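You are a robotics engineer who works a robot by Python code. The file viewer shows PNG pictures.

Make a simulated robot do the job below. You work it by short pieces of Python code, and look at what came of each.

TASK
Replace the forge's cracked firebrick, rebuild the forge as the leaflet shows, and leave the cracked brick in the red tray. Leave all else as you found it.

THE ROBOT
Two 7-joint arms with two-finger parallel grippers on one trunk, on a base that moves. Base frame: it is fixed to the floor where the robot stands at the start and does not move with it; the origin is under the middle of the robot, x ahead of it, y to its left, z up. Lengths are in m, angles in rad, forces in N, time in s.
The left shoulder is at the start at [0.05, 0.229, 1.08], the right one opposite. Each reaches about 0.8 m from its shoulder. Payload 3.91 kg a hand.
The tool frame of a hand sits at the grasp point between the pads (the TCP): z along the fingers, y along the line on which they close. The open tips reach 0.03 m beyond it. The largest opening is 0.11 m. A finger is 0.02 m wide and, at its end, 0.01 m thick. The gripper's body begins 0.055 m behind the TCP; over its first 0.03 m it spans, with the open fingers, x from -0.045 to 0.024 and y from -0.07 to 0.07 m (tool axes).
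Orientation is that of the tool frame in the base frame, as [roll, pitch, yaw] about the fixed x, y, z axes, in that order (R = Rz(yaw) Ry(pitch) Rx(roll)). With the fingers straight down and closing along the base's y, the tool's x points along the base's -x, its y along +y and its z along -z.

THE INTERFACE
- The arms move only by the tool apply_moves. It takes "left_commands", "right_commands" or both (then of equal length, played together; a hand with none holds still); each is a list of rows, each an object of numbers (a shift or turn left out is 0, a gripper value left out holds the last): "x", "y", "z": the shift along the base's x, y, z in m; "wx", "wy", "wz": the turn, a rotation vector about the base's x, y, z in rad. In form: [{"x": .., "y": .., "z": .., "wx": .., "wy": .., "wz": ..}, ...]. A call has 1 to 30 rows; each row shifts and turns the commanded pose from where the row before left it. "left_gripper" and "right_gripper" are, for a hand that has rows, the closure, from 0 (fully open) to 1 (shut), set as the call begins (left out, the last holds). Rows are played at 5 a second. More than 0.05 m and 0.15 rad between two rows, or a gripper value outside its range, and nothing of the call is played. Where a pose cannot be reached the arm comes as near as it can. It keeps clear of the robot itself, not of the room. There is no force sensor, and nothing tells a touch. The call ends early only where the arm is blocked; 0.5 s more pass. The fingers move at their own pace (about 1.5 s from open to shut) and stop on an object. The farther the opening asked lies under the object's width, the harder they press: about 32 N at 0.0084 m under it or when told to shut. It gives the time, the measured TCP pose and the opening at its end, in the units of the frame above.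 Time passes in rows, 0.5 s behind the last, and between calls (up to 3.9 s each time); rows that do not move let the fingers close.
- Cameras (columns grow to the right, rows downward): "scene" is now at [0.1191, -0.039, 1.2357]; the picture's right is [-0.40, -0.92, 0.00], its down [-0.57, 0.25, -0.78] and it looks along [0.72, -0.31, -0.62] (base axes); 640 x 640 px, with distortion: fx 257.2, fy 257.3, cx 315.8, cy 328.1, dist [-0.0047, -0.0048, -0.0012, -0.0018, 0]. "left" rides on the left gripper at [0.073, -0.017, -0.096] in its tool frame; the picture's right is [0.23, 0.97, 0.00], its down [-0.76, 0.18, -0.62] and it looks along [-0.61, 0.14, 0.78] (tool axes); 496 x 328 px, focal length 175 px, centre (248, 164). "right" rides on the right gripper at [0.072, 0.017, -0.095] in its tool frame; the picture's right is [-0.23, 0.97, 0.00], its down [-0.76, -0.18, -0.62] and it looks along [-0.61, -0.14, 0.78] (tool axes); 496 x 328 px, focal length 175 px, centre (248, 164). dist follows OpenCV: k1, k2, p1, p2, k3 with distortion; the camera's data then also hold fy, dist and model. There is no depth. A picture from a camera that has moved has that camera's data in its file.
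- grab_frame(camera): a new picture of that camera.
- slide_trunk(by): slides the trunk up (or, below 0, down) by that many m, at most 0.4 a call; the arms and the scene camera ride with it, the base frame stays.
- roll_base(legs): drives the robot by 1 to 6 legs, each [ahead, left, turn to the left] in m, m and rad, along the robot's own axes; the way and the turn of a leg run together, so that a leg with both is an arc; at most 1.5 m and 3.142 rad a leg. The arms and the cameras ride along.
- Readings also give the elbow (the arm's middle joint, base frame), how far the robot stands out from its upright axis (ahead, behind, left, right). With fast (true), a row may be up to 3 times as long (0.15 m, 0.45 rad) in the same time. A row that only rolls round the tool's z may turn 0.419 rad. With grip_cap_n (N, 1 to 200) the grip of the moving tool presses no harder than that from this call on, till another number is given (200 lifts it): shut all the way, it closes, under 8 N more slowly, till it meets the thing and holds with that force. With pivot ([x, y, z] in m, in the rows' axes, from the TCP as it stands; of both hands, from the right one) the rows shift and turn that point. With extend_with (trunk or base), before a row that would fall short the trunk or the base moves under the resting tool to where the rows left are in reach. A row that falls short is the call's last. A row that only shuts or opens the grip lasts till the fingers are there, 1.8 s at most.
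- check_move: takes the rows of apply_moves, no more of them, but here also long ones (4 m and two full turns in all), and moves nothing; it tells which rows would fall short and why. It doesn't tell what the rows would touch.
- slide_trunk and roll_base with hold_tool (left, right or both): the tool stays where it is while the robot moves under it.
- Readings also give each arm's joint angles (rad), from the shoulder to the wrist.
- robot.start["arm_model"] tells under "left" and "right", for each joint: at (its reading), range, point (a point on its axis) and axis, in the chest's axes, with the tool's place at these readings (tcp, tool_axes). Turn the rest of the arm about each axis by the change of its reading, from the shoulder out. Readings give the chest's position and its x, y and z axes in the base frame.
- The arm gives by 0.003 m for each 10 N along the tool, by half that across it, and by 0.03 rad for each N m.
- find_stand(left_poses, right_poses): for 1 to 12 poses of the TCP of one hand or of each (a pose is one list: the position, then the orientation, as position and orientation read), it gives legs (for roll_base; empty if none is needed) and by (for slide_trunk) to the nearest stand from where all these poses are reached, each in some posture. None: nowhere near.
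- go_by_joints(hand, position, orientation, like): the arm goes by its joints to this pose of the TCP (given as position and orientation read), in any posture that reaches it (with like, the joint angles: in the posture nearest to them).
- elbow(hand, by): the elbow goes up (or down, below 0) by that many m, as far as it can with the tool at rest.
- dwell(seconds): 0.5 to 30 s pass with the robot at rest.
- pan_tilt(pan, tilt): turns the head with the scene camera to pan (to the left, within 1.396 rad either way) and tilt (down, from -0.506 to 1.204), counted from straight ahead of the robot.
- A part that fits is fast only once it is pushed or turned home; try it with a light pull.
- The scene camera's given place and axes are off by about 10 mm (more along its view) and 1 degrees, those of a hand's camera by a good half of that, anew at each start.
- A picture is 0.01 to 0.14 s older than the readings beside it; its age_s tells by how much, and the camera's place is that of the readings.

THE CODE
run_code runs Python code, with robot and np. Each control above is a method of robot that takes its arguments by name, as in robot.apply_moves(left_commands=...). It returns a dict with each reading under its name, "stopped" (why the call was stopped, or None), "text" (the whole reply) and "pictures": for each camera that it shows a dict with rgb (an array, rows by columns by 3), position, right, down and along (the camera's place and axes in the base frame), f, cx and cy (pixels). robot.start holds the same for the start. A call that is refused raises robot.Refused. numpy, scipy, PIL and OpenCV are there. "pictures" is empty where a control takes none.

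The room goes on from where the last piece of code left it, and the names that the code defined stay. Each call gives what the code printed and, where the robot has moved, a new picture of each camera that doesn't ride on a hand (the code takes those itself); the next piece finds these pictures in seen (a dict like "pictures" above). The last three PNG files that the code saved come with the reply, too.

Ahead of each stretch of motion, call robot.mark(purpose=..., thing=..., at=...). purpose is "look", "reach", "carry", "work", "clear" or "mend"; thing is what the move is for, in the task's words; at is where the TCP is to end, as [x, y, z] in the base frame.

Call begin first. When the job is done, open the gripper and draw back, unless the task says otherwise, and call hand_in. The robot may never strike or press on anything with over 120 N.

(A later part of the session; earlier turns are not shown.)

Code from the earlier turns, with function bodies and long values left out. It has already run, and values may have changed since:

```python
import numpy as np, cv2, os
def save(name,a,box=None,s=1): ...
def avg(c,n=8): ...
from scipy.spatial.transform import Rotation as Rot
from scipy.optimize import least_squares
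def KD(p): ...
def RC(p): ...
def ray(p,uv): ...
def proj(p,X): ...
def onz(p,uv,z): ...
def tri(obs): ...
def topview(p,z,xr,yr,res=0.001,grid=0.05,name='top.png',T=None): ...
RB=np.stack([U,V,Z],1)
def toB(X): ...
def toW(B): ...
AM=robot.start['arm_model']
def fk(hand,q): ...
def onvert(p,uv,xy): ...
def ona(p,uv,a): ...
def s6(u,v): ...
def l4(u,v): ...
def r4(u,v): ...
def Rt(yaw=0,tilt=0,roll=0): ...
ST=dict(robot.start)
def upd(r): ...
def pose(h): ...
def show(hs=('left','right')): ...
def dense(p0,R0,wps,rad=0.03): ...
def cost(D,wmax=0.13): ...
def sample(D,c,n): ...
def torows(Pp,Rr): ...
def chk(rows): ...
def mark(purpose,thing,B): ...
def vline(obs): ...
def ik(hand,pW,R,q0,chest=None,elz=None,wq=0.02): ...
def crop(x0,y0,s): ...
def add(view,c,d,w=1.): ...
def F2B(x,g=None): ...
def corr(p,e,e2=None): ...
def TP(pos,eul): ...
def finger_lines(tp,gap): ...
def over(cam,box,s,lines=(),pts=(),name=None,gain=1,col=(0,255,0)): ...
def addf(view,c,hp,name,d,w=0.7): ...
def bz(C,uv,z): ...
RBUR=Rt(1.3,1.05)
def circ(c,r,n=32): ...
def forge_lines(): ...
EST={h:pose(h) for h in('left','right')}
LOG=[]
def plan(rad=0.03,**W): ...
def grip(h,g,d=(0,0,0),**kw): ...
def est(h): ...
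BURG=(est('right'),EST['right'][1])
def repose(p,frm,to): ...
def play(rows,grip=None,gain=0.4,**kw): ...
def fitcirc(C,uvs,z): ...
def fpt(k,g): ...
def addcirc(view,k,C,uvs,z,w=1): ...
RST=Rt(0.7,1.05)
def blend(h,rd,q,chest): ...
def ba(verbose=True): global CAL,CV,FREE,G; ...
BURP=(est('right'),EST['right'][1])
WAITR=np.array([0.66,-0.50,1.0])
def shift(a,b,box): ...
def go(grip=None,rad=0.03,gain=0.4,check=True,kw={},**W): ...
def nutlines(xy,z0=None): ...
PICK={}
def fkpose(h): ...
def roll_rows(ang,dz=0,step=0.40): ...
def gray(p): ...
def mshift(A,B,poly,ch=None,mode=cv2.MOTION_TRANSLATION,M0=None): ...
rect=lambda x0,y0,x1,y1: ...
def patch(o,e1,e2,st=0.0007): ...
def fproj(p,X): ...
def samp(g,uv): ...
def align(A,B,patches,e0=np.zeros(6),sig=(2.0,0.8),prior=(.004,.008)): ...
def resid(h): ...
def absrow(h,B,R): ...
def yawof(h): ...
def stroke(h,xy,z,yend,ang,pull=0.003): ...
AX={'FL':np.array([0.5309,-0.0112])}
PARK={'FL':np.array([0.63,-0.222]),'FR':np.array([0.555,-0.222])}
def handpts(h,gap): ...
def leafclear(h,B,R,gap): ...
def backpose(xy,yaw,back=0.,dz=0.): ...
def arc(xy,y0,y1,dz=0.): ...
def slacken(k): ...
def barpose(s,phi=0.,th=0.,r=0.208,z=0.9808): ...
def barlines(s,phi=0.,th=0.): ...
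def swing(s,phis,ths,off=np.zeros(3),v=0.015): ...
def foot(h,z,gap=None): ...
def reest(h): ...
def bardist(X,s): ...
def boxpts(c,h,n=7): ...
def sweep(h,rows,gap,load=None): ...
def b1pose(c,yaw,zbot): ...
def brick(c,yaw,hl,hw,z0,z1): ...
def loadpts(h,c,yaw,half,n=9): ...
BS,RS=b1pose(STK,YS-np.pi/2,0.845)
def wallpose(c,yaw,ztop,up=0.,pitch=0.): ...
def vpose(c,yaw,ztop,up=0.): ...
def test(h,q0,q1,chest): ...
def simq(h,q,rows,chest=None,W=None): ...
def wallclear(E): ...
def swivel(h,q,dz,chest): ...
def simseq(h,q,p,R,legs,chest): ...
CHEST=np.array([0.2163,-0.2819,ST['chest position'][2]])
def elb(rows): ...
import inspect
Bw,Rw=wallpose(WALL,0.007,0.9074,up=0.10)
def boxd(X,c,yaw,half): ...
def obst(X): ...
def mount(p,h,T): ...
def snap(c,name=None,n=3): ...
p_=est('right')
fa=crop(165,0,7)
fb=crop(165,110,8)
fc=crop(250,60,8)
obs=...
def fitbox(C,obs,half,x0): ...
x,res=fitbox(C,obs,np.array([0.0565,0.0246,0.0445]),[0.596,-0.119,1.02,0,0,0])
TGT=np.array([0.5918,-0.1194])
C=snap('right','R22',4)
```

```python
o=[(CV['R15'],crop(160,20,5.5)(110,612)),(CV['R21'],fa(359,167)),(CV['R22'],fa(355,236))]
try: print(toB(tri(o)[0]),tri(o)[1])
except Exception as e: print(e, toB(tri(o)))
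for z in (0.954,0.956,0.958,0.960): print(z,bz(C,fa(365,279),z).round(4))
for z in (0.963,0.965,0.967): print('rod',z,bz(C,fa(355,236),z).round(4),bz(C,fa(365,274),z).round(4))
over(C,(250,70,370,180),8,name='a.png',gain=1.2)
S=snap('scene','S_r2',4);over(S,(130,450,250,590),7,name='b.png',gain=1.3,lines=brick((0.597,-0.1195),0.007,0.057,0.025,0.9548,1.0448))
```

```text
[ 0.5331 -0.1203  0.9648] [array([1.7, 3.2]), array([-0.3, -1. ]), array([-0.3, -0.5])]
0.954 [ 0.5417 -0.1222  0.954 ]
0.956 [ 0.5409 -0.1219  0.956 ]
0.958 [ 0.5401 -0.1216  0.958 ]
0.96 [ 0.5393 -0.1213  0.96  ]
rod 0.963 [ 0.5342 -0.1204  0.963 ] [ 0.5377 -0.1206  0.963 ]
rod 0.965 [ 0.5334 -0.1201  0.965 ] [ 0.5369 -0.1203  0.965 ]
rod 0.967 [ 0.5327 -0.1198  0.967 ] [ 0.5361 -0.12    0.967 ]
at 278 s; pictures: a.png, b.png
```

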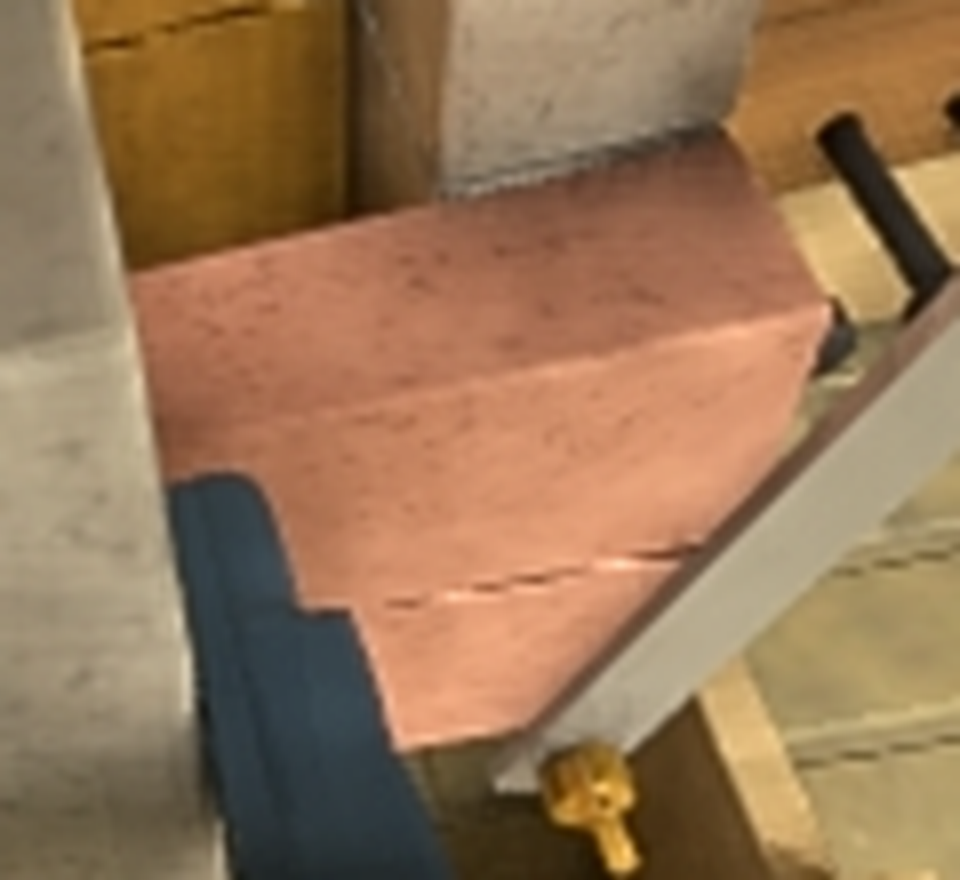

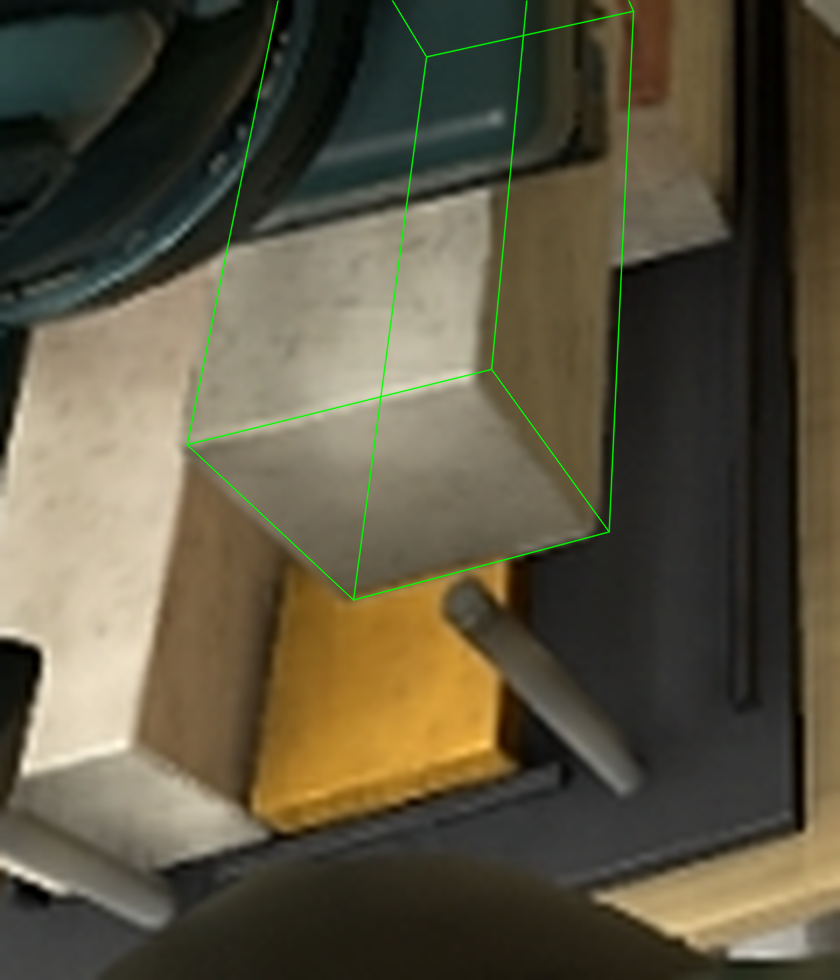

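```python
TGT=np.array([0.5908,-0.1200])
go(right=[(np.array([*TGT,1.040]),Rw,0.006),(np.array([*TGT,1.025]),Rw,0.008),(np.array([*TGT,0.934]),Rw,0.015)],gain=0.3,rad=0.002)
C=snap('right','R23',4)
over(C,(150,0,310,150),6.5,name='a.png',gain=1.3)
print(est('right'),resid('right'))
S=snap('scene','S_r3',4);over(S,(130,450,250,590),7,name='b.png',gain=1.4)
```

```text
right n 10 wall 0.306 |J6| max 1.79 end [ 0.636 -0.397  1.153] q [ 1.24  0.03 -1.77  1.81  0.88 -1.61  2.02]
  right read-est mm [-0.  -0.2  0. ] mrad [-2. -4.  4.] | fk-est [-0.6 -0.1  0.4] [-2. -1.  5.] gap 0.0501
[ 0.5907 -0.12    0.9341] [-0.0002 -0.0001  0.0002]
at 280 s; pictures: scene, a.png, b.png
```

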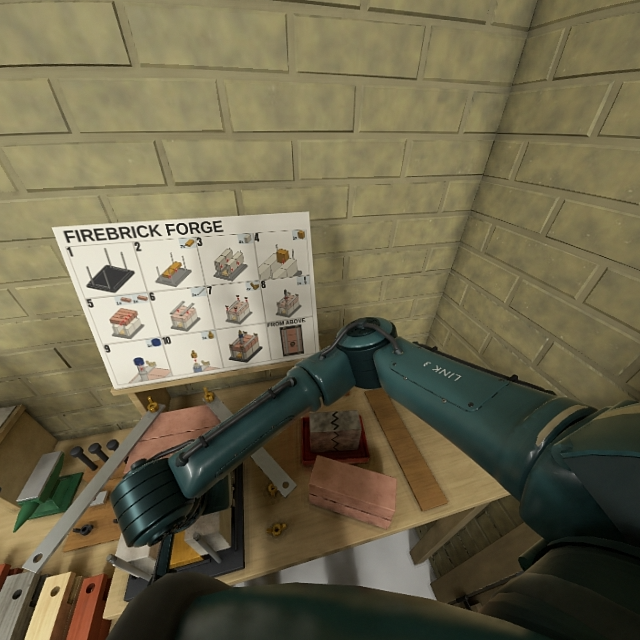

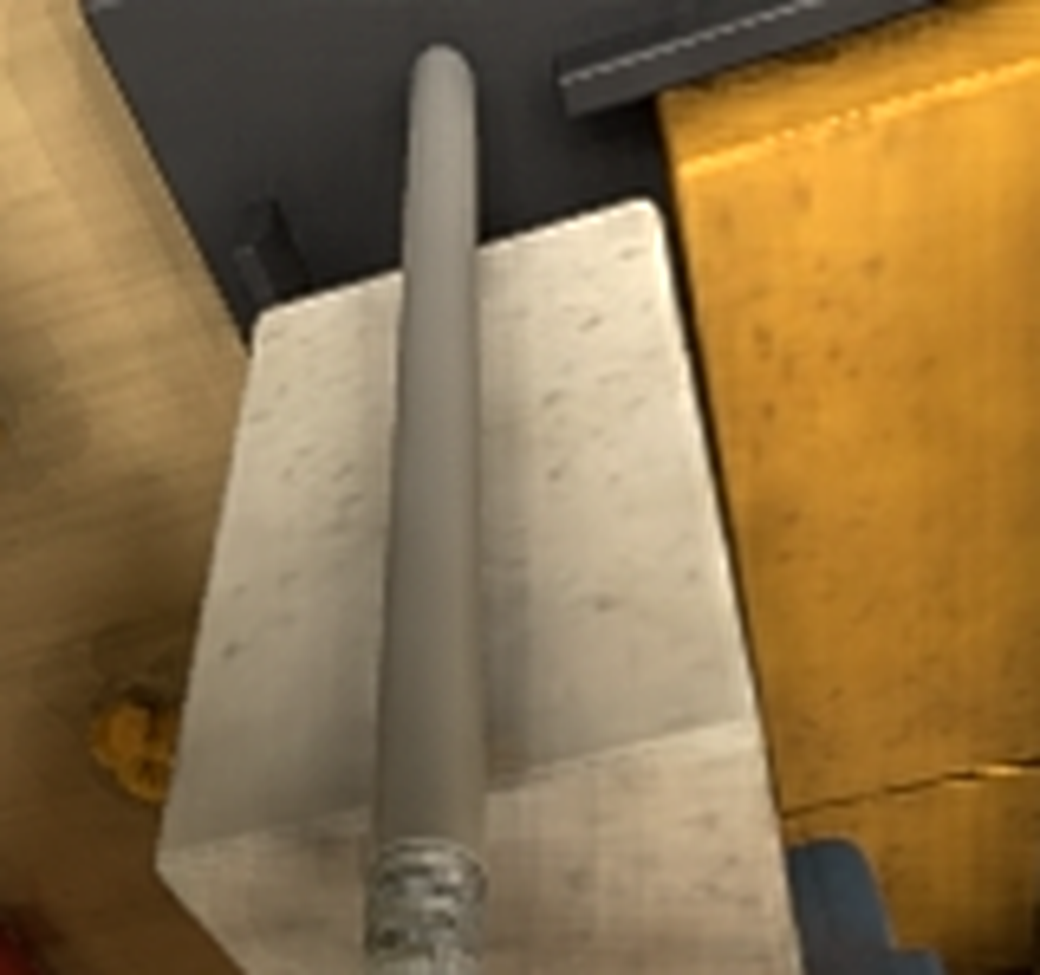

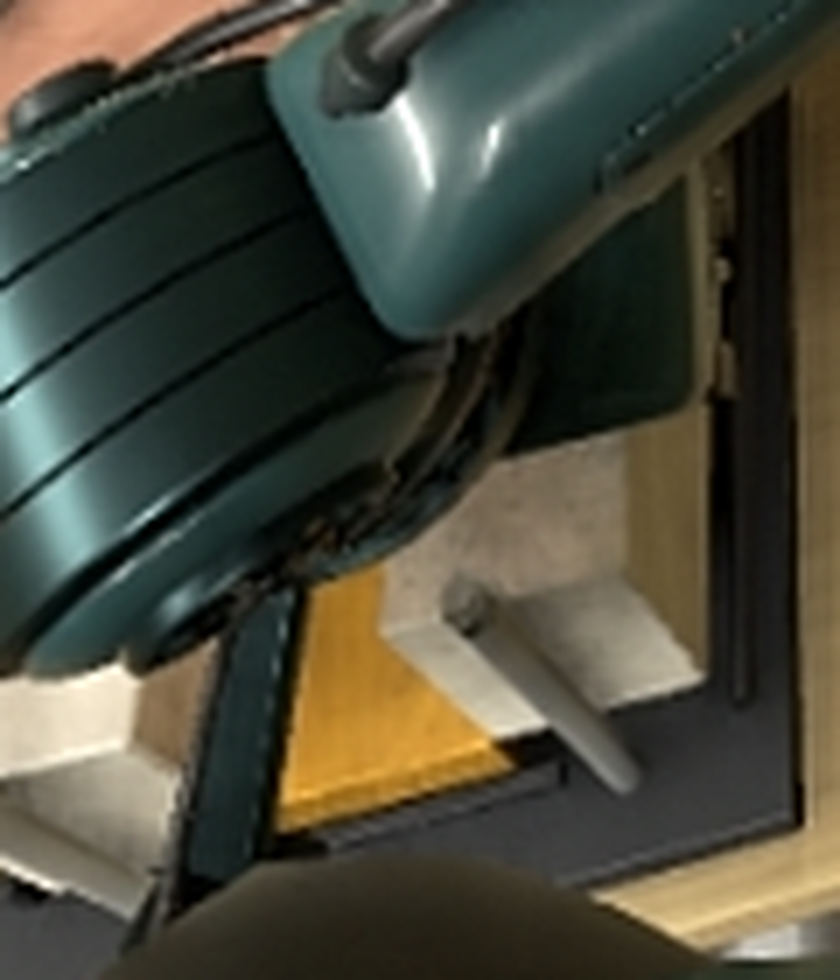

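```python
fd=crop(150,0,6.5)
print('floor top corner',[bz(C,fd(680,175),z).round(4) for z in(0.836,0.839)],'edge',bz(C,fd(742,560),0.839).round(4),'bottom corner',bz(C,fd(657,97),0.814).round(4))
print('front rim inner top',[bz(C,u,0.820).round(4) for u in (fd(566,120),fd(655,96))],'outer top',bz(C,fd(560,82),0.820).round(4),'outer bottom',bz(C,fd(553,58),0.814).round(4))
print('right rim: inner bottom',bz(C,fd(277,200),0.814).round(4),bz(C,fd(312,283),0.814).round(4),'top',bz(C,fd(237,255),0.820).round(4),bz(C,fd(262,245),0.820).round(4))
print('rod foot',bz(C,fd(442,70),0.814).round(4))
zb=0.9341-0.0877
for z in (zb,zb+0.003): print('brick foot',z,[bz(C,u,z).round(4) for u in (fd(255,318),fd(660,195))])
print('old brick foot',[bz(CV['R14'],u,0.815).round(4) for u in (crop(150,30,7)(730,207),crop(150,30,7)(395,297))],'floor bottom corner',bz(CV['R14'],crop(150,30,7)(740,203),0.814).round(4),'rim',bz(CV['R14'],crop(150,30,7)(655,215),0.82).round(4))
```

```text
floor top corner [array([ 0.5427, -0.0923,  0.836 ]), array([ 0.5416, -0.0924,  0.839 ])] edge [ 0.5954 -0.092   0.839 ] bottom corner [ 0.5419 -0.0929  0.814 ]
front rim inner top [array([ 0.5394, -0.1052,  0.82  ]), array([ 0.5397, -0.0933,  0.82  ])] outer top [ 0.5354 -0.1049  0.82  ] outer bottom [ 0.5347 -0.1053  0.814 ]
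right rim: inner bottom [ 0.5405 -0.1467  0.814 ] [ 0.5512 -0.1467  0.814 ] top [ 0.5432 -0.1535  0.82  ] [ 0.5429 -0.1496  0.82  ]
rod foot [ 0.5325 -0.1196  0.814 ]
brick foot 0.8464 [array([ 0.5406, -0.1469,  0.8464]), array([ 0.5401, -0.0954,  0.8464])]
brick foot 0.8494 [array([ 0.5394, -0.146 ,  0.8494]), array([ 0.5389, -0.0954,  0.8494])]
old brick foot [array([ 0.5411, -0.096 ,  0.815 ]), array([ 0.5411, -0.1446,  0.815 ])] floor bottom corner [ 0.541  -0.0946  0.814 ] rim [ 0.539 -0.106  0.82 ]
at 280 s; pictures: none, as the robot has not moved
```

```python
TGT=np.array([0.5922,-0.1191])
go(right=[(np.array([*TGT,0.928]),Rw,0.006),(np.array([*TGT,0.9015]),Rw,0.008)],gain=0,rad=0.002)
C=snap('right','R24',4)
over(C,(150,0,310,150),6.5,name='a.png',gain=1.3)
print(est('right'),resid('right'))
```

```text
right n 6 wall 0.308 |J6| max 1.59 end [ 0.632 -0.394  1.144] q [ 1.21  0.02 -1.84  1.76  0.84 -1.54  2.02]
  right read-est mm [ 0.3  0.1 -0.4] mrad [-4. -4.  3.] | fk-est [-0.6 -0.1 -0.6] [-3. -1.  3.] gap 0.0501
[ 0.5922 -0.1191  0.9015] [-0.0003 -0.     -0.0005]
at 282 s; pictures: scene, a.png
```

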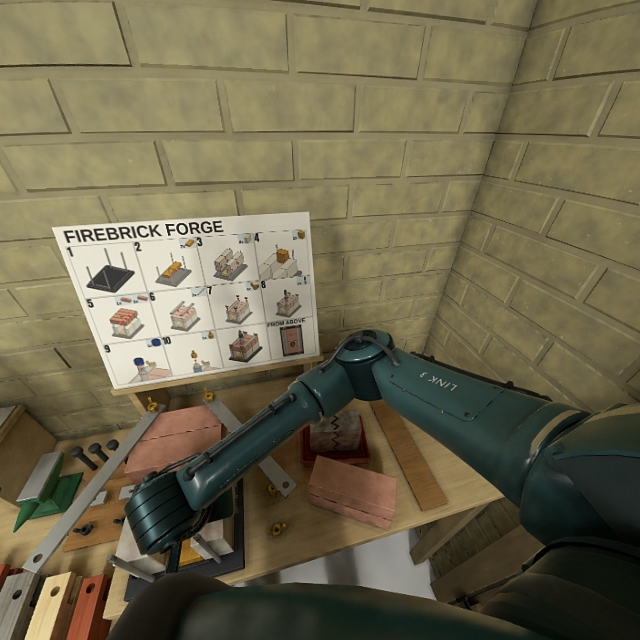

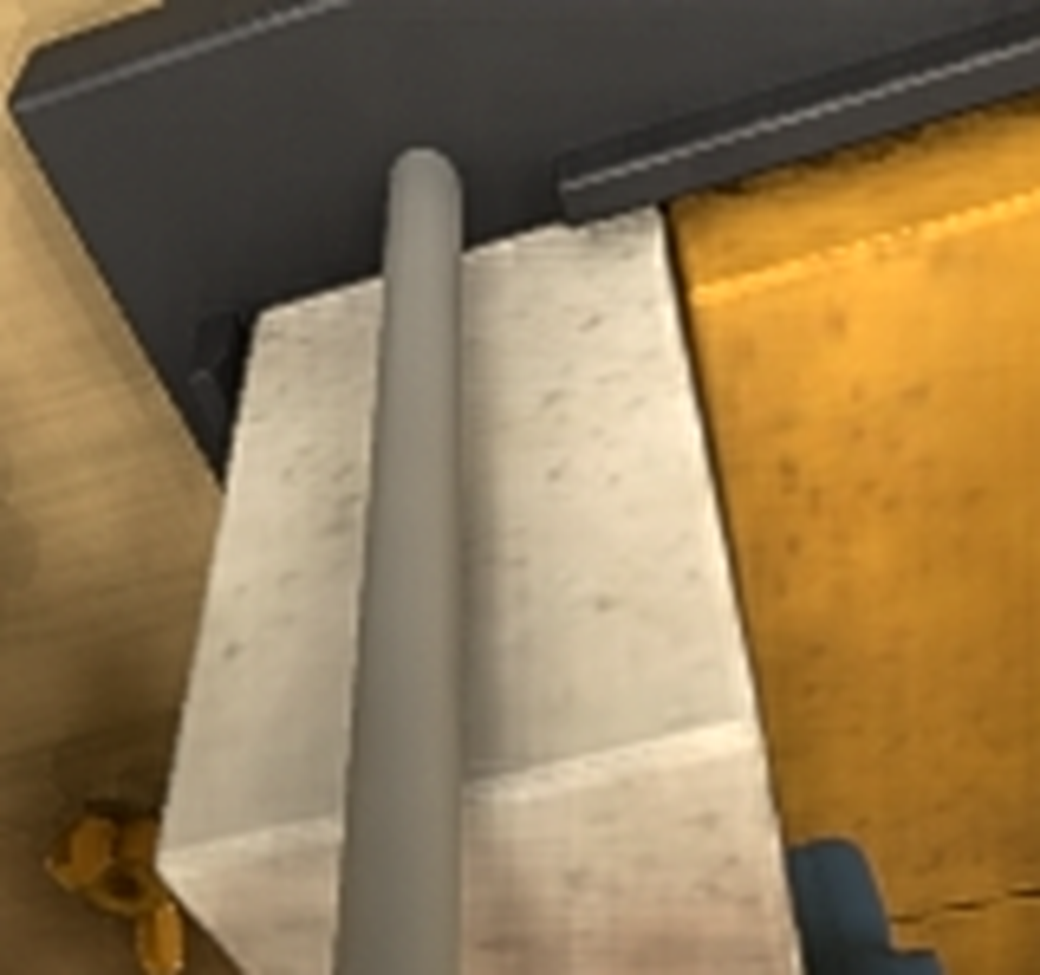

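```python
play({'right':[dict(z=-0.0022)]},gain=0)
print(resid('right'))
C25=snap('right','R25',4)
M,cc=mshift(C,C25,rect(150,0,200,30));print('plate',M[:,2],cc)
M,cc=mshift(C,C25,rect(265,10,310,60));print('floor',M[:,2],cc)
M,cc=mshift(C,C25,rect(228,45,255,125));print('brick',M[:,2],cc)
over(C25,(150,0,310,150),6.5,name='a.png',gain=1.3)
```

```text
right read-est mm [ 0.6 -0.1  1.3] mrad [-2. -1. -4.] | fk-est [0.4 0.1 1.7] [ 0. -2. -5.] gap 0.0501
[0.0005 0.     0.0015]
plate [-0.246   0.3808] 0.9971467944889508
floor [-0.9269 -0.227 ] 0.9982970166227498
brick [ 0.3372 -0.127 ] 0.9435815788894371
at 282 s; pictures: scene, a.png
```

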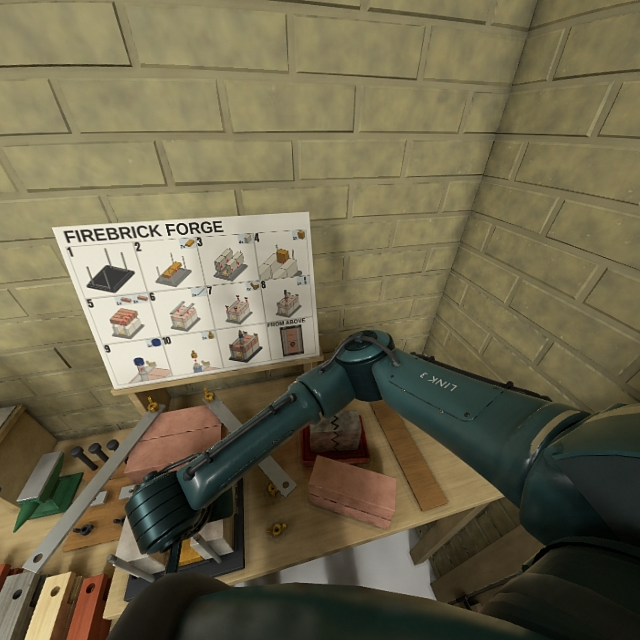

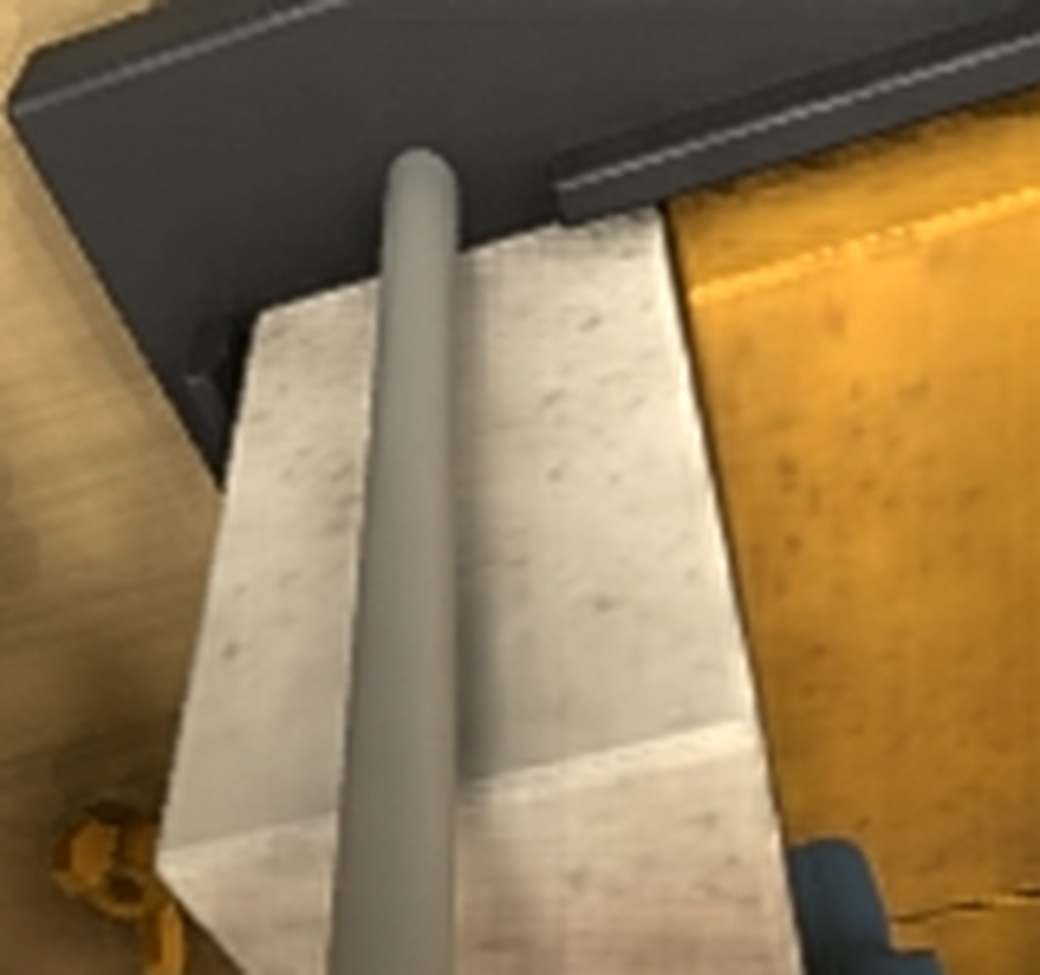

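```python
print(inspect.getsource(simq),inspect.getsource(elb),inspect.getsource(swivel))
print(BS,PARK['b1'],WAITR)
qR=np.array(ST['right_joint angles']);qL=np.array(ST['left_joint angles'])
for cz in (0,-0.079):
    ch=CHEST+[0,0,cz];print('== chest',cz)
    print('right');p0=EST['right'][0]+[0,0,0]
    q,p,R=simseq('right',qR,p0,EST['right'][1],[('up',[(np.array([0.585,-0.119,1.02]),Rt(0.007,0.35))]),('side',[(np.array([0.65,-0.31,1.06-cz]),Rt(0.55,0.7)),(np.array([0.70,-0.50,1.0-cz]),Rt(0.7,1.05))])],CHEST)
    p=p+[0,0,cz]
    zt=RB.T@RST.as_matrix()[:,2]
    q,p,R=simseq('right',q,p,R,[('pre',[(BURP[0]-0.07*zt,RST)]),('grip',[(BURP[0],RST)]),('lift',[(BURP[0]+[0,0,0.06],RST)]),('carry',[(np.array([0.78,-0.445,0.97]),RST),(np.array([0.66,-0.28,1.04]),Rt(1.05,1.05)),(BURG[0]+[0,0,0.07],RBUR)]),('down',[(BURG[0],RBUR)])],ch)
    print('left')
    q,p,R=simseq('left',qL,EST['left'][0]+[0,0,cz],EST['left'][1],[('over',[(np.array([0.58,-0.2,1.07]),Rt(0.6,-0.2)),(BS+[0,0,0.14],RS)]),('down',[(BS,RS)]),('up',[(BS+[0,0,0.14],RS)]),('b1',[(PICK['b1'][0]+[0,0,0.08],PICK['b1'][1]),PICK['b1']])],ch)
```

```text
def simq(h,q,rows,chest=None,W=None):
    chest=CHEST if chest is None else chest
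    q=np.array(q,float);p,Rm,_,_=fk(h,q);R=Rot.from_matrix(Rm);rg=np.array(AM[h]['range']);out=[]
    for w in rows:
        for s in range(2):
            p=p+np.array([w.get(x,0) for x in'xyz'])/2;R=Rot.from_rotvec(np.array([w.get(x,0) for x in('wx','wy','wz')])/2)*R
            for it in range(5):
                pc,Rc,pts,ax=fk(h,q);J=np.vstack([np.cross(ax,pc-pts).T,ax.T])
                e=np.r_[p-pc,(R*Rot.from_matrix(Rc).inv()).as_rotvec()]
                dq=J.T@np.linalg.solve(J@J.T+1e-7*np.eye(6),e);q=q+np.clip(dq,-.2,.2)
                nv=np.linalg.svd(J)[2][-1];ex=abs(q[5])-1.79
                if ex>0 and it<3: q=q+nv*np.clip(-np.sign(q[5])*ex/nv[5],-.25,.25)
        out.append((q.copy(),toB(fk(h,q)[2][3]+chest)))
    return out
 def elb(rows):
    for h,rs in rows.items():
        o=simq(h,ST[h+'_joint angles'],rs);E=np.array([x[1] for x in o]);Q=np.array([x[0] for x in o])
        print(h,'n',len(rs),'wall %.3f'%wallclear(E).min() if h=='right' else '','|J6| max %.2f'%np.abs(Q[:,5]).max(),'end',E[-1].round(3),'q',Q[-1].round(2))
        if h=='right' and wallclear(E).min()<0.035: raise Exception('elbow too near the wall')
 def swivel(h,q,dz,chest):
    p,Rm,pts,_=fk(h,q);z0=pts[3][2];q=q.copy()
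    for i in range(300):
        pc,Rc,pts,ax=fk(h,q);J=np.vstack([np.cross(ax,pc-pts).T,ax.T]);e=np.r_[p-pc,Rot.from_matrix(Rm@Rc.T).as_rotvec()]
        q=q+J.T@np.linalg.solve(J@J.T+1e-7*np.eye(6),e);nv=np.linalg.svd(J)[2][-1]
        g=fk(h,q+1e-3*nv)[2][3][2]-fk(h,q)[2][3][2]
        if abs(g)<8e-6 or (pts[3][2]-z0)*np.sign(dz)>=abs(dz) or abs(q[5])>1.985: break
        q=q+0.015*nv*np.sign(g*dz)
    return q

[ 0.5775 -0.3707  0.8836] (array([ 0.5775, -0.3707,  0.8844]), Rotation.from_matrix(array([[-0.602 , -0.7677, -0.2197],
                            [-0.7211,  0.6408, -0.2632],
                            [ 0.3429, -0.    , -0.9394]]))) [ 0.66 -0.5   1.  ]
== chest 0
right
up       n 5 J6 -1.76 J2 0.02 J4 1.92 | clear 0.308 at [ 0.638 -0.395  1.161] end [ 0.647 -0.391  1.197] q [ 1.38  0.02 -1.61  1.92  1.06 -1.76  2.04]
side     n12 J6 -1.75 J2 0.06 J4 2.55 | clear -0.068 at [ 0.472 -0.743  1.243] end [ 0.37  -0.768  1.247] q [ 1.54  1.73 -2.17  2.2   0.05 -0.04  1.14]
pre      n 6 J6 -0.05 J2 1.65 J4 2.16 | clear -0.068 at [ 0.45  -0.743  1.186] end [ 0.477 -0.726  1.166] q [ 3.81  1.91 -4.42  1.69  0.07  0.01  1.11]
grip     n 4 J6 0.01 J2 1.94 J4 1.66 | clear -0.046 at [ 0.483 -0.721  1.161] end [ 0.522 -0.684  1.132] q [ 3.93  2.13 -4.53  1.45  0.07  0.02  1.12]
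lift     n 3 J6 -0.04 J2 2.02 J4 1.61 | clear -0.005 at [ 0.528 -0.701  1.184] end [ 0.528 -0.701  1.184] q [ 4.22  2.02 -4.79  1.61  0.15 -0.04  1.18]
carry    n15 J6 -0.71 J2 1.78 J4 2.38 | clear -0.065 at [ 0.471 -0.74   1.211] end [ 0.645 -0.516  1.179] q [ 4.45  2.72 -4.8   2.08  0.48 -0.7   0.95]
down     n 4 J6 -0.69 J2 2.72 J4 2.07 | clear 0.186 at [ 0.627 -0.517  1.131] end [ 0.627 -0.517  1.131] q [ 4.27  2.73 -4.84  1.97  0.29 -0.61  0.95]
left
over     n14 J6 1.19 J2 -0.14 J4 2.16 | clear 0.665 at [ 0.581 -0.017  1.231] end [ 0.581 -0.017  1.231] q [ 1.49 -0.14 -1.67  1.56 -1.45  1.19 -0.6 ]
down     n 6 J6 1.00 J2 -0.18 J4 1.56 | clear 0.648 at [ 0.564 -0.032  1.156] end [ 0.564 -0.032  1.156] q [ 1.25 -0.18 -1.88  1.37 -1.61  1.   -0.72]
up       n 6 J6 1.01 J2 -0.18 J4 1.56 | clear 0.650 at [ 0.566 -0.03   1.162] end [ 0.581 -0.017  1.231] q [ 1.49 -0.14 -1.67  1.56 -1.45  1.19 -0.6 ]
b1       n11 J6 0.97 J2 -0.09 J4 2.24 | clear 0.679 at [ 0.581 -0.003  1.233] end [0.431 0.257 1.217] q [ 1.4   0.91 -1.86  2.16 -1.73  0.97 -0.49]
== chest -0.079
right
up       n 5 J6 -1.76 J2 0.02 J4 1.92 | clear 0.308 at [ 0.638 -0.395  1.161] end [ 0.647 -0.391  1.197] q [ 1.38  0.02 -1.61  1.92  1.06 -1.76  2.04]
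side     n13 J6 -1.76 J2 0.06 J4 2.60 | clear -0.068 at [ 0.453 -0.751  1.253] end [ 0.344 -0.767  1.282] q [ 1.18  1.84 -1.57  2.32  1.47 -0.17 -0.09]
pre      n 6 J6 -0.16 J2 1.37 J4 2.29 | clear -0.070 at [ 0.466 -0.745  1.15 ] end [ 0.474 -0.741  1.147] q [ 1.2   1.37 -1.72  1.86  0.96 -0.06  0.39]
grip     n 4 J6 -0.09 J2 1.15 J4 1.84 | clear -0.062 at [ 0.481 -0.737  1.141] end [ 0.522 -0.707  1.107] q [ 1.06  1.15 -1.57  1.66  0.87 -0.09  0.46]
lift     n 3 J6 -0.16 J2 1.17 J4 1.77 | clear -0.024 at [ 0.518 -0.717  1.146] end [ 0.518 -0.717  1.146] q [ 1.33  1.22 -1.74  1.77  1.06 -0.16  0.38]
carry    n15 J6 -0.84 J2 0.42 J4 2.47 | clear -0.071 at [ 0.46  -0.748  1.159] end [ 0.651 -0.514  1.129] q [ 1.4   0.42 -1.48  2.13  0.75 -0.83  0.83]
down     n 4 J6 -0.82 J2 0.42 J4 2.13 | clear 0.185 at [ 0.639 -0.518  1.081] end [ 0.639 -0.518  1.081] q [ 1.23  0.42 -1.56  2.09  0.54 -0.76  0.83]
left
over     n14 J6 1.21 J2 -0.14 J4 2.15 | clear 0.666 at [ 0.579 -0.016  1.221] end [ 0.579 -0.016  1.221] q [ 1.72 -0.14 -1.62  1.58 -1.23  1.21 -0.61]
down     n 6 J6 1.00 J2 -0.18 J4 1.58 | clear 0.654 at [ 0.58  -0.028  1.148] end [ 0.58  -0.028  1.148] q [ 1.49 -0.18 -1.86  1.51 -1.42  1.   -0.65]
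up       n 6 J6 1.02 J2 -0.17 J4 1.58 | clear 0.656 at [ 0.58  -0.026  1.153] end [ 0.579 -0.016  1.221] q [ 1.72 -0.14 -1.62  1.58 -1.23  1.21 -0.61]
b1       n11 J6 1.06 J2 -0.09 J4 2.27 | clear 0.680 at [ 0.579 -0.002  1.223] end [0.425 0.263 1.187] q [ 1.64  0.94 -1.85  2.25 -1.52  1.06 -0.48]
at 282 s; pictures: none, as the robot has not moved
```

```python
print(AM['left']['range'],AM['right']['range'])
zt=RB.T@RST.as_matrix()[:,2]
for mid,de in [((0.64,-0.25,1.06,0.7,0.95),-0.15),((0.64,-0.25,1.06,0.7,0.95),-0.2),((0.62,-0.2,1.06,0.6,0.9),-0.18)]:
    print('==',mid,de)
    q,p,R=simseq('right',qR,EST['right'][0],EST['right'][1],[('up',[(np.array([0.587,-0.119,1.0]),Rt(0.007,0.35)),(np.array(mid[:3]),Rt(*mid[3:]))]),('elbow',de),('side',[(np.array([0.70,-0.40,1.05]),Rt(0.7,1.05)),(np.array([0.74,-0.54,1.0]),Rt(0.7,1.05))]),('pre',[(BURP[0]-0.07*zt,RST)]),('grip',[(BURP[0],RST)]),('lift',[(BURP[0]+[0,0,0.06],RST)]),('carry',[(np.array([0.78,-0.445,0.97]),RST),(np.array([0.66,-0.28,1.04]),Rt(1.05,1.05)),(BURG[0]+[0,0,0.07],RBUR)]),('down',[(BURG[0],RBUR)])],CHEST)
```

```text
[[-1.15192, 2.96706], [-0.40143, 2.56563], [-2.56563, 2.56563], [0.03491, 2.51327], [-2.86234, 2.86234], [-2.00713, 2.00713], [-3.00197, 3.00197]] [[-1.15192, 2.96706], [-0.40143, 2.56563], [-2.56563, 2.56563], [0.03491, 2.51327], [-2.86234, 2.86234], [-2.00713, 2.00713], [-3.00197, 3.00197]]
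== (0.64, -0.25, 1.06, 0.7, 0.95) -0.15
up       n11 J6 -1.70 J2 0.02 J4 2.54 | clear 0.077 at [ 0.611 -0.626  1.25 ] end [ 0.611 -0.626  1.25 ] q [ 1.58  0.8  -2.    2.54  0.22 -1.17  1.59]
  elbow -> [ 0.545 -0.64   1.099] [ 0.76  0.82 -1.19  2.54  0.26 -1.31  1.01]
side     n10 J6 -1.26 J2 0.88 J4 2.54 | clear -0.069 at [ 0.456 -0.744  1.199] end [ 0.386 -0.766  1.25 ] q [ 1.45  1.68 -2.03  2.   -0.25  0.12  1.51]
pre      n 5 J6 0.10 J2 1.20 J4 1.98 | clear -0.065 at [ 0.477 -0.74   1.234] end [ 0.517 -0.716  1.216] q [ 1.32  1.2  -2.11  1.69  1.62  0.23 -0.23]
grip     n 4 J6 0.24 J2 0.97 J4 1.66 | clear -0.014 at [ 0.525 -0.71   1.213] end [ 0.567 -0.669  1.189] q [ 1.25  0.97 -2.09  1.45  1.63  0.27 -0.15]
lift     n 3 J6 0.16 J2 0.99 J4 1.61 | clear 0.013 at [ 0.553 -0.69   1.222] end [ 0.553 -0.69   1.222] q [ 1.42  1.07 -2.11  1.61  1.9   0.16 -0.41]
carry    n15 J6 0.19 J2 0.16 J4 2.38 | clear -0.029 at [ 0.514 -0.721  1.273] end [ 0.644 -0.44   1.356] q [ 1.94  0.16 -2.27  2.08  3.02  0.56 -1.01]
down     n 4 J6 0.57 J2 0.14 J4 2.07 | clear 0.264 at [ 0.647 -0.439  1.347] end [ 0.658 -0.433  1.289] q [ 1.72  0.14 -2.32  1.97  2.87  0.61 -1.03]
== (0.64, -0.25, 1.06, 0.7, 0.95) -0.2
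up       n11 J6 -1.70 J2 0.02 J4 2.54 | clear 0.077 at [ 0.611 -0.626  1.25 ] end [ 0.611 -0.626  1.25 ] q [ 1.58  0.8  -2.    2.54  0.22 -1.17  1.59]
  elbow -> [ 0.51  -0.623  1.049] [ 0.51  0.71 -0.94  2.54  0.25 -1.37  0.79]
side     n10 J6 -1.31 J2 0.77 J4 2.54 | clear -0.066 at [ 0.441 -0.741  1.169] end [ 0.382 -0.766  1.245] q [ 1.6   1.69 -2.16  2.   -0.42  0.13  1.66]
pre      n 5 J6 0.10 J2 1.10 J4 1.98 | clear -0.067 at [ 0.449 -0.752  1.266] end [ 0.546 -0.699  1.246] q [ 1.6   1.1  -2.51  1.69  1.71  0.39 -0.18]
grip     n 4 J6 0.40 J2 0.86 J4 1.66 | clear 0.011 at [ 0.554 -0.692  1.243] end [ 0.594 -0.646  1.219] q [ 1.46  0.86 -2.44  1.45  1.76  0.44 -0.09]
lift     n 3 J6 0.32 J2 0.89 J4 1.61 | clear 0.033 at [ 0.577 -0.67   1.255] end [ 0.577 -0.67   1.255] q [ 1.64  0.97 -2.46  1.61  1.85  0.32 -0.21]
carry    n15 J6 0.32 J2 0.09 J4 2.38 | clear -0.007 at [ 0.531 -0.707  1.296] end [ 0.635 -0.422  1.376] q [ 2.01  0.09 -2.34  2.08  2.92  0.57 -0.83]
down     n 4 J6 0.59 J2 0.06 J4 2.07 | clear 0.282 at [ 0.638 -0.421  1.368] end [ 0.652 -0.411  1.311] q [ 1.79  0.06 -2.4   1.97  2.79  0.64 -0.85]
== (0.62, -0.2, 1.06, 0.6, 0.9) -0.18
up       n11 J6 -1.71 J2 0.02 J4 2.46 | clear 0.171 at [ 0.652 -0.532  1.252] end [ 0.652 -0.532  1.252] q [ 1.58  0.47 -1.93  2.46  0.38 -1.45  1.77]
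  elbow -> [ 0.581 -0.552  1.072] [ 0.83  0.5  -1.3   2.46  0.18 -1.65  1.12]
side     n11 J6 -1.60 J2 0.56 J4 2.55 | clear -0.065 at [ 0.439 -0.754  1.224] end [ 0.386 -0.766  1.252] q [ 1.41  1.68 -1.99  2.   -0.21  0.12  1.46]
pre      n 5 J6 0.10 J2 1.22 J4 1.98 | clear -0.066 at [ 0.474 -0.741  1.23 ] end [ 0.512 -0.718  1.21 ] q [ 1.25  1.22 -2.02  1.69  1.6   0.2  -0.24]
grip     n 4 J6 0.21 J2 0.98 J4 1.66 | clear -0.020 at [ 0.52  -0.713  1.207] end [ 0.561 -0.673  1.182] q [ 1.2   0.98 -2.    1.45  1.6   0.24 -0.16]
lift     n 3 J6 0.14 J2 1.01 J4 1.61 | clear 0.011 at [ 0.55  -0.692  1.217] end [ 0.55  -0.692  1.217] q [ 1.37  1.08 -2.05  1.61  1.94  0.14 -0.46]
carry    n15 J6 0.17 J2 0.17 J4 2.38 | clear -0.032 at [ 0.512 -0.723  1.27 ] end [ 0.645 -0.443  1.352] q [ 1.92  0.17 -2.26  2.08  3.04  0.56 -1.04]
down     n 4 J6 0.57 J2 0.15 J4 2.07 | clear 0.261 at [ 0.648 -0.442  1.343] end [ 0.659 -0.437  1.285] q [ 1.7   0.15 -2.3   1.97  2.88  0.6  -1.06]
at 282 s; pictures: none, as the robot has not moved
```

```python
show(['right']);print(LOG[-5:] if isinstance(LOG,list) else type(LOG))
import time
def run(h,q,p,R,legs,chest=None):
    chest=CHEST if chest is None else chest;Qs=[];Es=[]
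    for name,wps in legs:
        if name=='elbow':
            q=swivel(h,q,wps,chest);Qs.append(q);Es.append(toB(fk(h,q)[2][3]+chest));continue
        D=dense(p,R,wps,0.04);c=cost(D);n=max(2,int(np.ceil(c[-1]+1.5)));Pp,Rr=sample(D,c,n);o=simq(h,q,torows(Pp,Rr),chest)
        Qs+=[x[0] for x in o];Es+=[x[1] for x in o];q=Qs[-1];p,R=Pp[-1],Rr[len(Rr)-1]
    return np.array(Qs),np.array(Es),p,R
t0=time.time()
for mid in [(0.68,-0.28,1.06,0.6,0.9),(0.69,-0.30,1.06,0.3,0.8),(0.69,-0.30,1.06,0.9,0.8),(0.72,-0.36,1.05,0.5,0.8),(0.72,-0.36,1.05,0.2,0.7),(0.66,-0.26,1.05,0.2,0.9)]:
    for de in(-0.2,-0.3):
        Q,E,p,R=run('right',qR,*EST['right'],[('up',[(np.array([0.587,-0.119,1.0]),Rt(0.007,0.35)),(np.array(mid[:3]),Rt(*mid[3:]))]),('elbow',de),('side',[(np.array([0.74,-0.44,1.04]),Rt(0.5,0.95)),(np.array([0.77,-0.54,1.0]),Rt(0.6,1.0))])])
        print(mid,de,'wall %.3f'%wallclear(E).min(),'J4 %.2f'%Q[:,3].max(),'zmin',E[E[:,2].argmin()].round(3),'end',E[-1].round(3),Q[-1].round(2))
print(time.time()-t0)
```

```text
right B [ 0.5928 -0.1192  0.9006] z [ 0.344 -0.001 -0.939] yaw 0.003 gap 0.0501 elbB [ 0.631 -0.395  1.138] q [1.203, 0.017, -1.831, 1.752, 0.834, -1.543, 2.025]
t 282.5 stopped None chest [ 0.2615 -0.2404  1.2563]
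[]
(0.68, -0.28, 1.06, 0.6, 0.9) -0.2 wall -0.071 J4 2.47 zmin [ 0.504 -0.629  1.049] end [ 0.421 -0.76   1.267] [-0.09  1.64 -0.49  1.98  0.28 -0.02  1.12]
(0.68, -0.28, 1.06, 0.6, 0.9) -0.3 wall 0.049 J4 2.47 zmin [ 0.396 -0.472  0.951] end [ 0.366 -0.599  0.981] [-0.09  0.44  0.49  1.98  1.09 -1.23 -0.63]
(0.69, -0.3, 1.06, 0.3, 0.8) -0.2 wall -0.067 J4 2.45 zmin [ 0.531 -0.603  1.051] end [ 0.421 -0.76   1.266] [-0.07  1.63 -0.51  1.98  0.45 -0.02  0.95]
(0.69, -0.3, 1.06, 0.3, 0.8) -0.3 wall 0.072 J4 2.45 zmin [ 0.398 -0.472  0.951] end [ 0.369 -0.59   0.977] [-0.08  0.41  0.51  1.98  1.07 -1.27 -0.64]
(0.69, -0.3, 1.06, 0.9, 0.8) -0.2 wall -0.072 J4 2.39 zmin [ 0.49  -0.647  1.055] end [ 0.379 -0.759  1.187] [-0.58  1.32  0.21  1.98  1.42 -0.32 -0.22]
(0.69, -0.3, 1.06, 0.9, 0.8) -0.3 wall 0.007 J4 2.39 zmin [ 0.38  -0.497  0.951] end [ 0.386 -0.549  0.963] [ 0.01  0.28  0.59  1.98  0.99 -1.4  -0.73]
(0.72, -0.36, 1.05, 0.5, 0.8) -0.2 wall -0.070 J4 2.40 zmin [ 0.465 -0.657  1.049] end [ 0.384 -0.761  1.197] [-0.61  1.36  0.22  1.98  1.42 -0.28 -0.2 ]
(0.72, -0.36, 1.05, 0.5, 0.8) -0.3 wall -0.009 J4 2.40 zmin [ 0.382 -0.495  0.951] end [ 0.386 -0.548  0.962] [ 0.01  0.28  0.59  1.98  0.99 -1.41 -0.73]
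(0.72, -0.36, 1.05, 0.2, 0.7) -0.2 wall -0.065 J4 2.39 zmin [ 0.504 -0.626  1.047] end [ 0.403 -0.763  1.237] [-1.01  1.51  0.51  1.98  1.4  -0.13 -0.07]
(0.72, -0.36, 1.05, 0.2, 0.7) -0.3 wall 0.024 J4 2.39 zmin [ 0.42  -0.441  0.955] end [ 0.431 -0.469  0.958] [ 0.21  0.04  0.77  1.98  0.8  -1.65 -0.93]
(0.66, -0.26, 1.05, 0.2, 0.9) -0.2 wall -0.067 J4 2.49 zmin [ 0.554 -0.561  1.048] end [ 0.412 -0.762  1.253] [ 0.91  1.6  -1.46  1.98  1.29 -0.07  0.08]
(0.66, -0.26, 1.05, 0.2, 0.9) -0.3 wall 0.014 J4 2.49 zmin [ 0.388 -0.46   0.949] end [ 0.351 -0.661  1.022] [-0.22  0.68  0.38  1.98  1.2  -0.99 -0.5 ]
6.769398212432861
at 282 s; pictures: none, as the robot has not moved
```

```python
CHEST[2]=ST['chest position'][2]
MID=(np.array([0.69,-0.30,1.06]),Rt(0.3,0.8))
mark('clear','spare firebrick',MID[0])
grip('right',0.072,d=(0,0,0.0015),gain=0.5)
path=[(np.array([0.589,-0.119,1.005]),Rt(0.007,0.35),0.035)]
rows=plan(right=path+[MID],rad=0.04);X=sweep('right',rows['right'],0.072);print({k:round(float(v),4) for k,v in obst(X).items()})
go(right=path,gain=0.3)
C=snap('right','R26',4)
over(C,(150,0,380,180),4.5,name='a.png',gain=1.2)
```

```text
right read-est mm [ 0.4 -0.2 -0.2] mrad [-2. -1. -4.] | fk-est [-0.4 -0.6 -0.4] [-3.  1. -4.] gap 0.072
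{'burner': 0.1385, 'cracked': 0.1123, 'barR': 0.0268, 'barL': 0.0972, 'leaf': 0.0849, 'rodFR': 0.0088, 'rodFL': 0.0354, 'roof': 0.0415, 'stack': 0.1369, 'zmin': 0.8717}
right n 5 wall 0.308 |J6| max 1.73 end [ 0.646 -0.394  1.188] q [ 1.35  0.02 -1.64  1.9   1.03 -1.73  2.03]
  right read-est mm [ 0.2 -0.6 -0.4] mrad [ 1.  1. -3.] | fk-est [ 0.2 -0.6 -0.4] [ 2.  1. -3.] gap 0.072
at 285 s; pictures: scene, a.png
```

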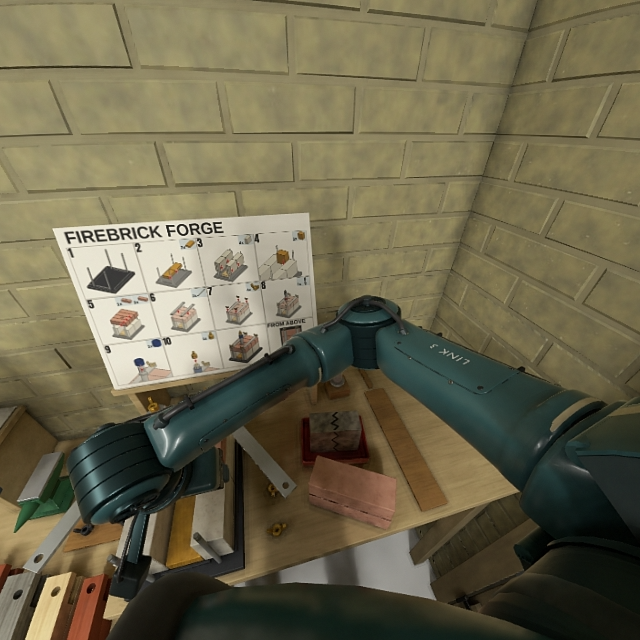

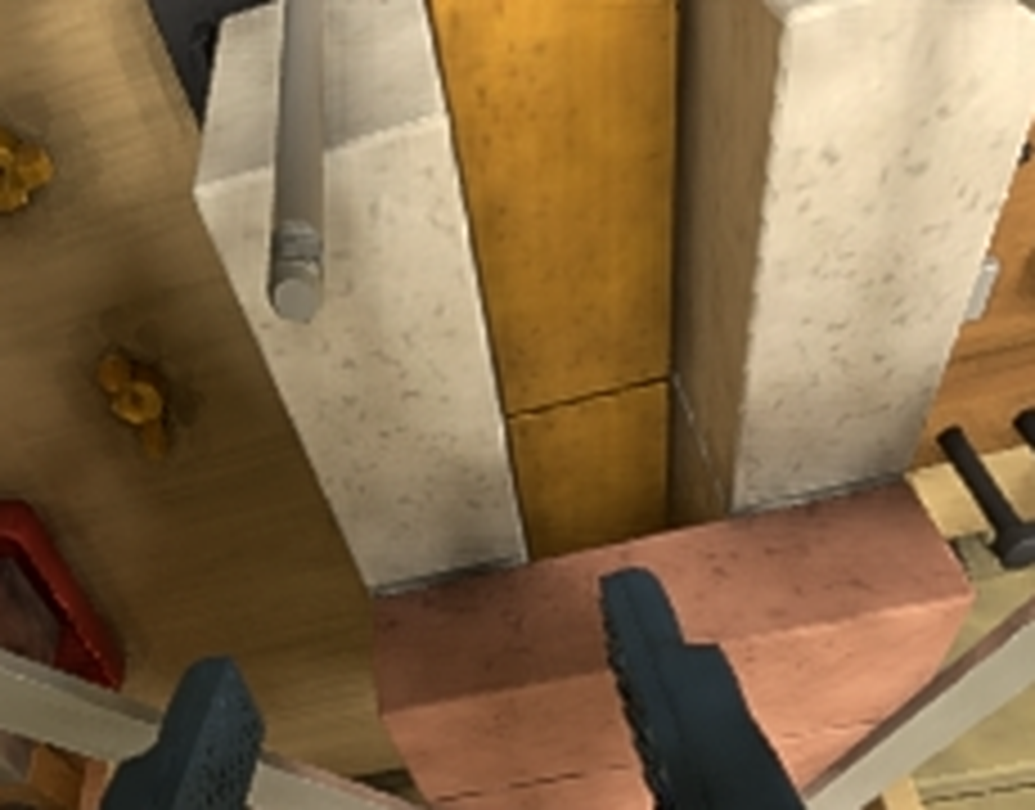

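```python
go(right=[(np.array([0.63,-0.19,1.045]),Rt(0.12,0.53)),MID],rad=0.05,gain=0.4)
show(['right'])
q=np.array(ST['right_joint angles']);z0=toB(ST['right_elbow'])[2]
for de in (-0.1,-0.15,-0.2,-0.25,-0.28,-0.31):
    q2=swivel('right',q,de,CHEST);E=toB(fk('right',q2)[2][3]+CHEST)
    Q,E2,p,R=run('right',q2,*EST['right'],[('side',[(np.array([0.74,-0.44,1.04]),Rt(0.5,0.95)),(np.array([0.77,-0.54,1.0]),Rt(0.6,1.0))])])
    print(de,E.round(3),q2.round(2),'wall %.3f'%wallclear(E)[0],'then %.3f'%wallclear(E2).min(),E2[-1].round(3))
```

```text
right n 7 wall 0.070 |J6| max 1.72 end [ 0.606 -0.633  1.246] q [ 1.55  0.83 -1.84  2.43  0.53 -1.4   1.65]
  right read-est mm [-0.3  0.   0.3] mrad [ 2. -2. -0.] | fk-est [-0.3  0.2 -0.8] [ 2. -1.  3.] gap 0.072
right B [ 0.6897 -0.3     1.0603] z [ 0.686  0.213 -0.695] yaw 0.300 gap 0.072 elbB [ 0.607 -0.632  1.248] q [1.552, 0.829, -1.848, 2.433, 0.524, -1.393, 1.649]
t 286.5 stopped None chest [ 0.2614 -0.2405  1.2601]
-0.1 [ 0.578 -0.638  1.146] [ 1.03  0.83 -1.31  2.43  0.43 -1.56  1.33] wall 0.065 then -0.066 [ 0.415 -0.762  1.252]
-0.15 [ 0.555 -0.626  1.095] [ 0.78  0.76 -1.05  2.43  0.37 -1.64  1.15] wall 0.070 then -0.066 [ 0.417 -0.761  1.257]
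-0.2 [ 0.526 -0.603  1.046] [ 0.56  0.64 -0.83  2.43  0.28 -1.7   0.95] wall 0.079 then -0.067 [ 0.421 -0.76   1.262]
-0.25 [ 0.485 -0.559  0.996] [ 0.36  0.44 -0.62  2.43  0.15 -1.76  0.68] wall 0.116 then -0.068 [ 0.374 -0.756  1.171]
-0.28 [ 0.449 -0.51   0.966] [ 0.24  0.25 -0.48  2.43  0.02 -1.78  0.45] wall 0.165 then -0.005 [ 0.348 -0.68   1.039]
-0.31 [ 0.405 -0.441  0.951] [ 0.13 -0.   -0.35  2.43 -0.13 -1.76  0.16] wall 0.234 then 0.081 [ 0.366 -0.594  0.978]
at 286 s; pictures: scene
```

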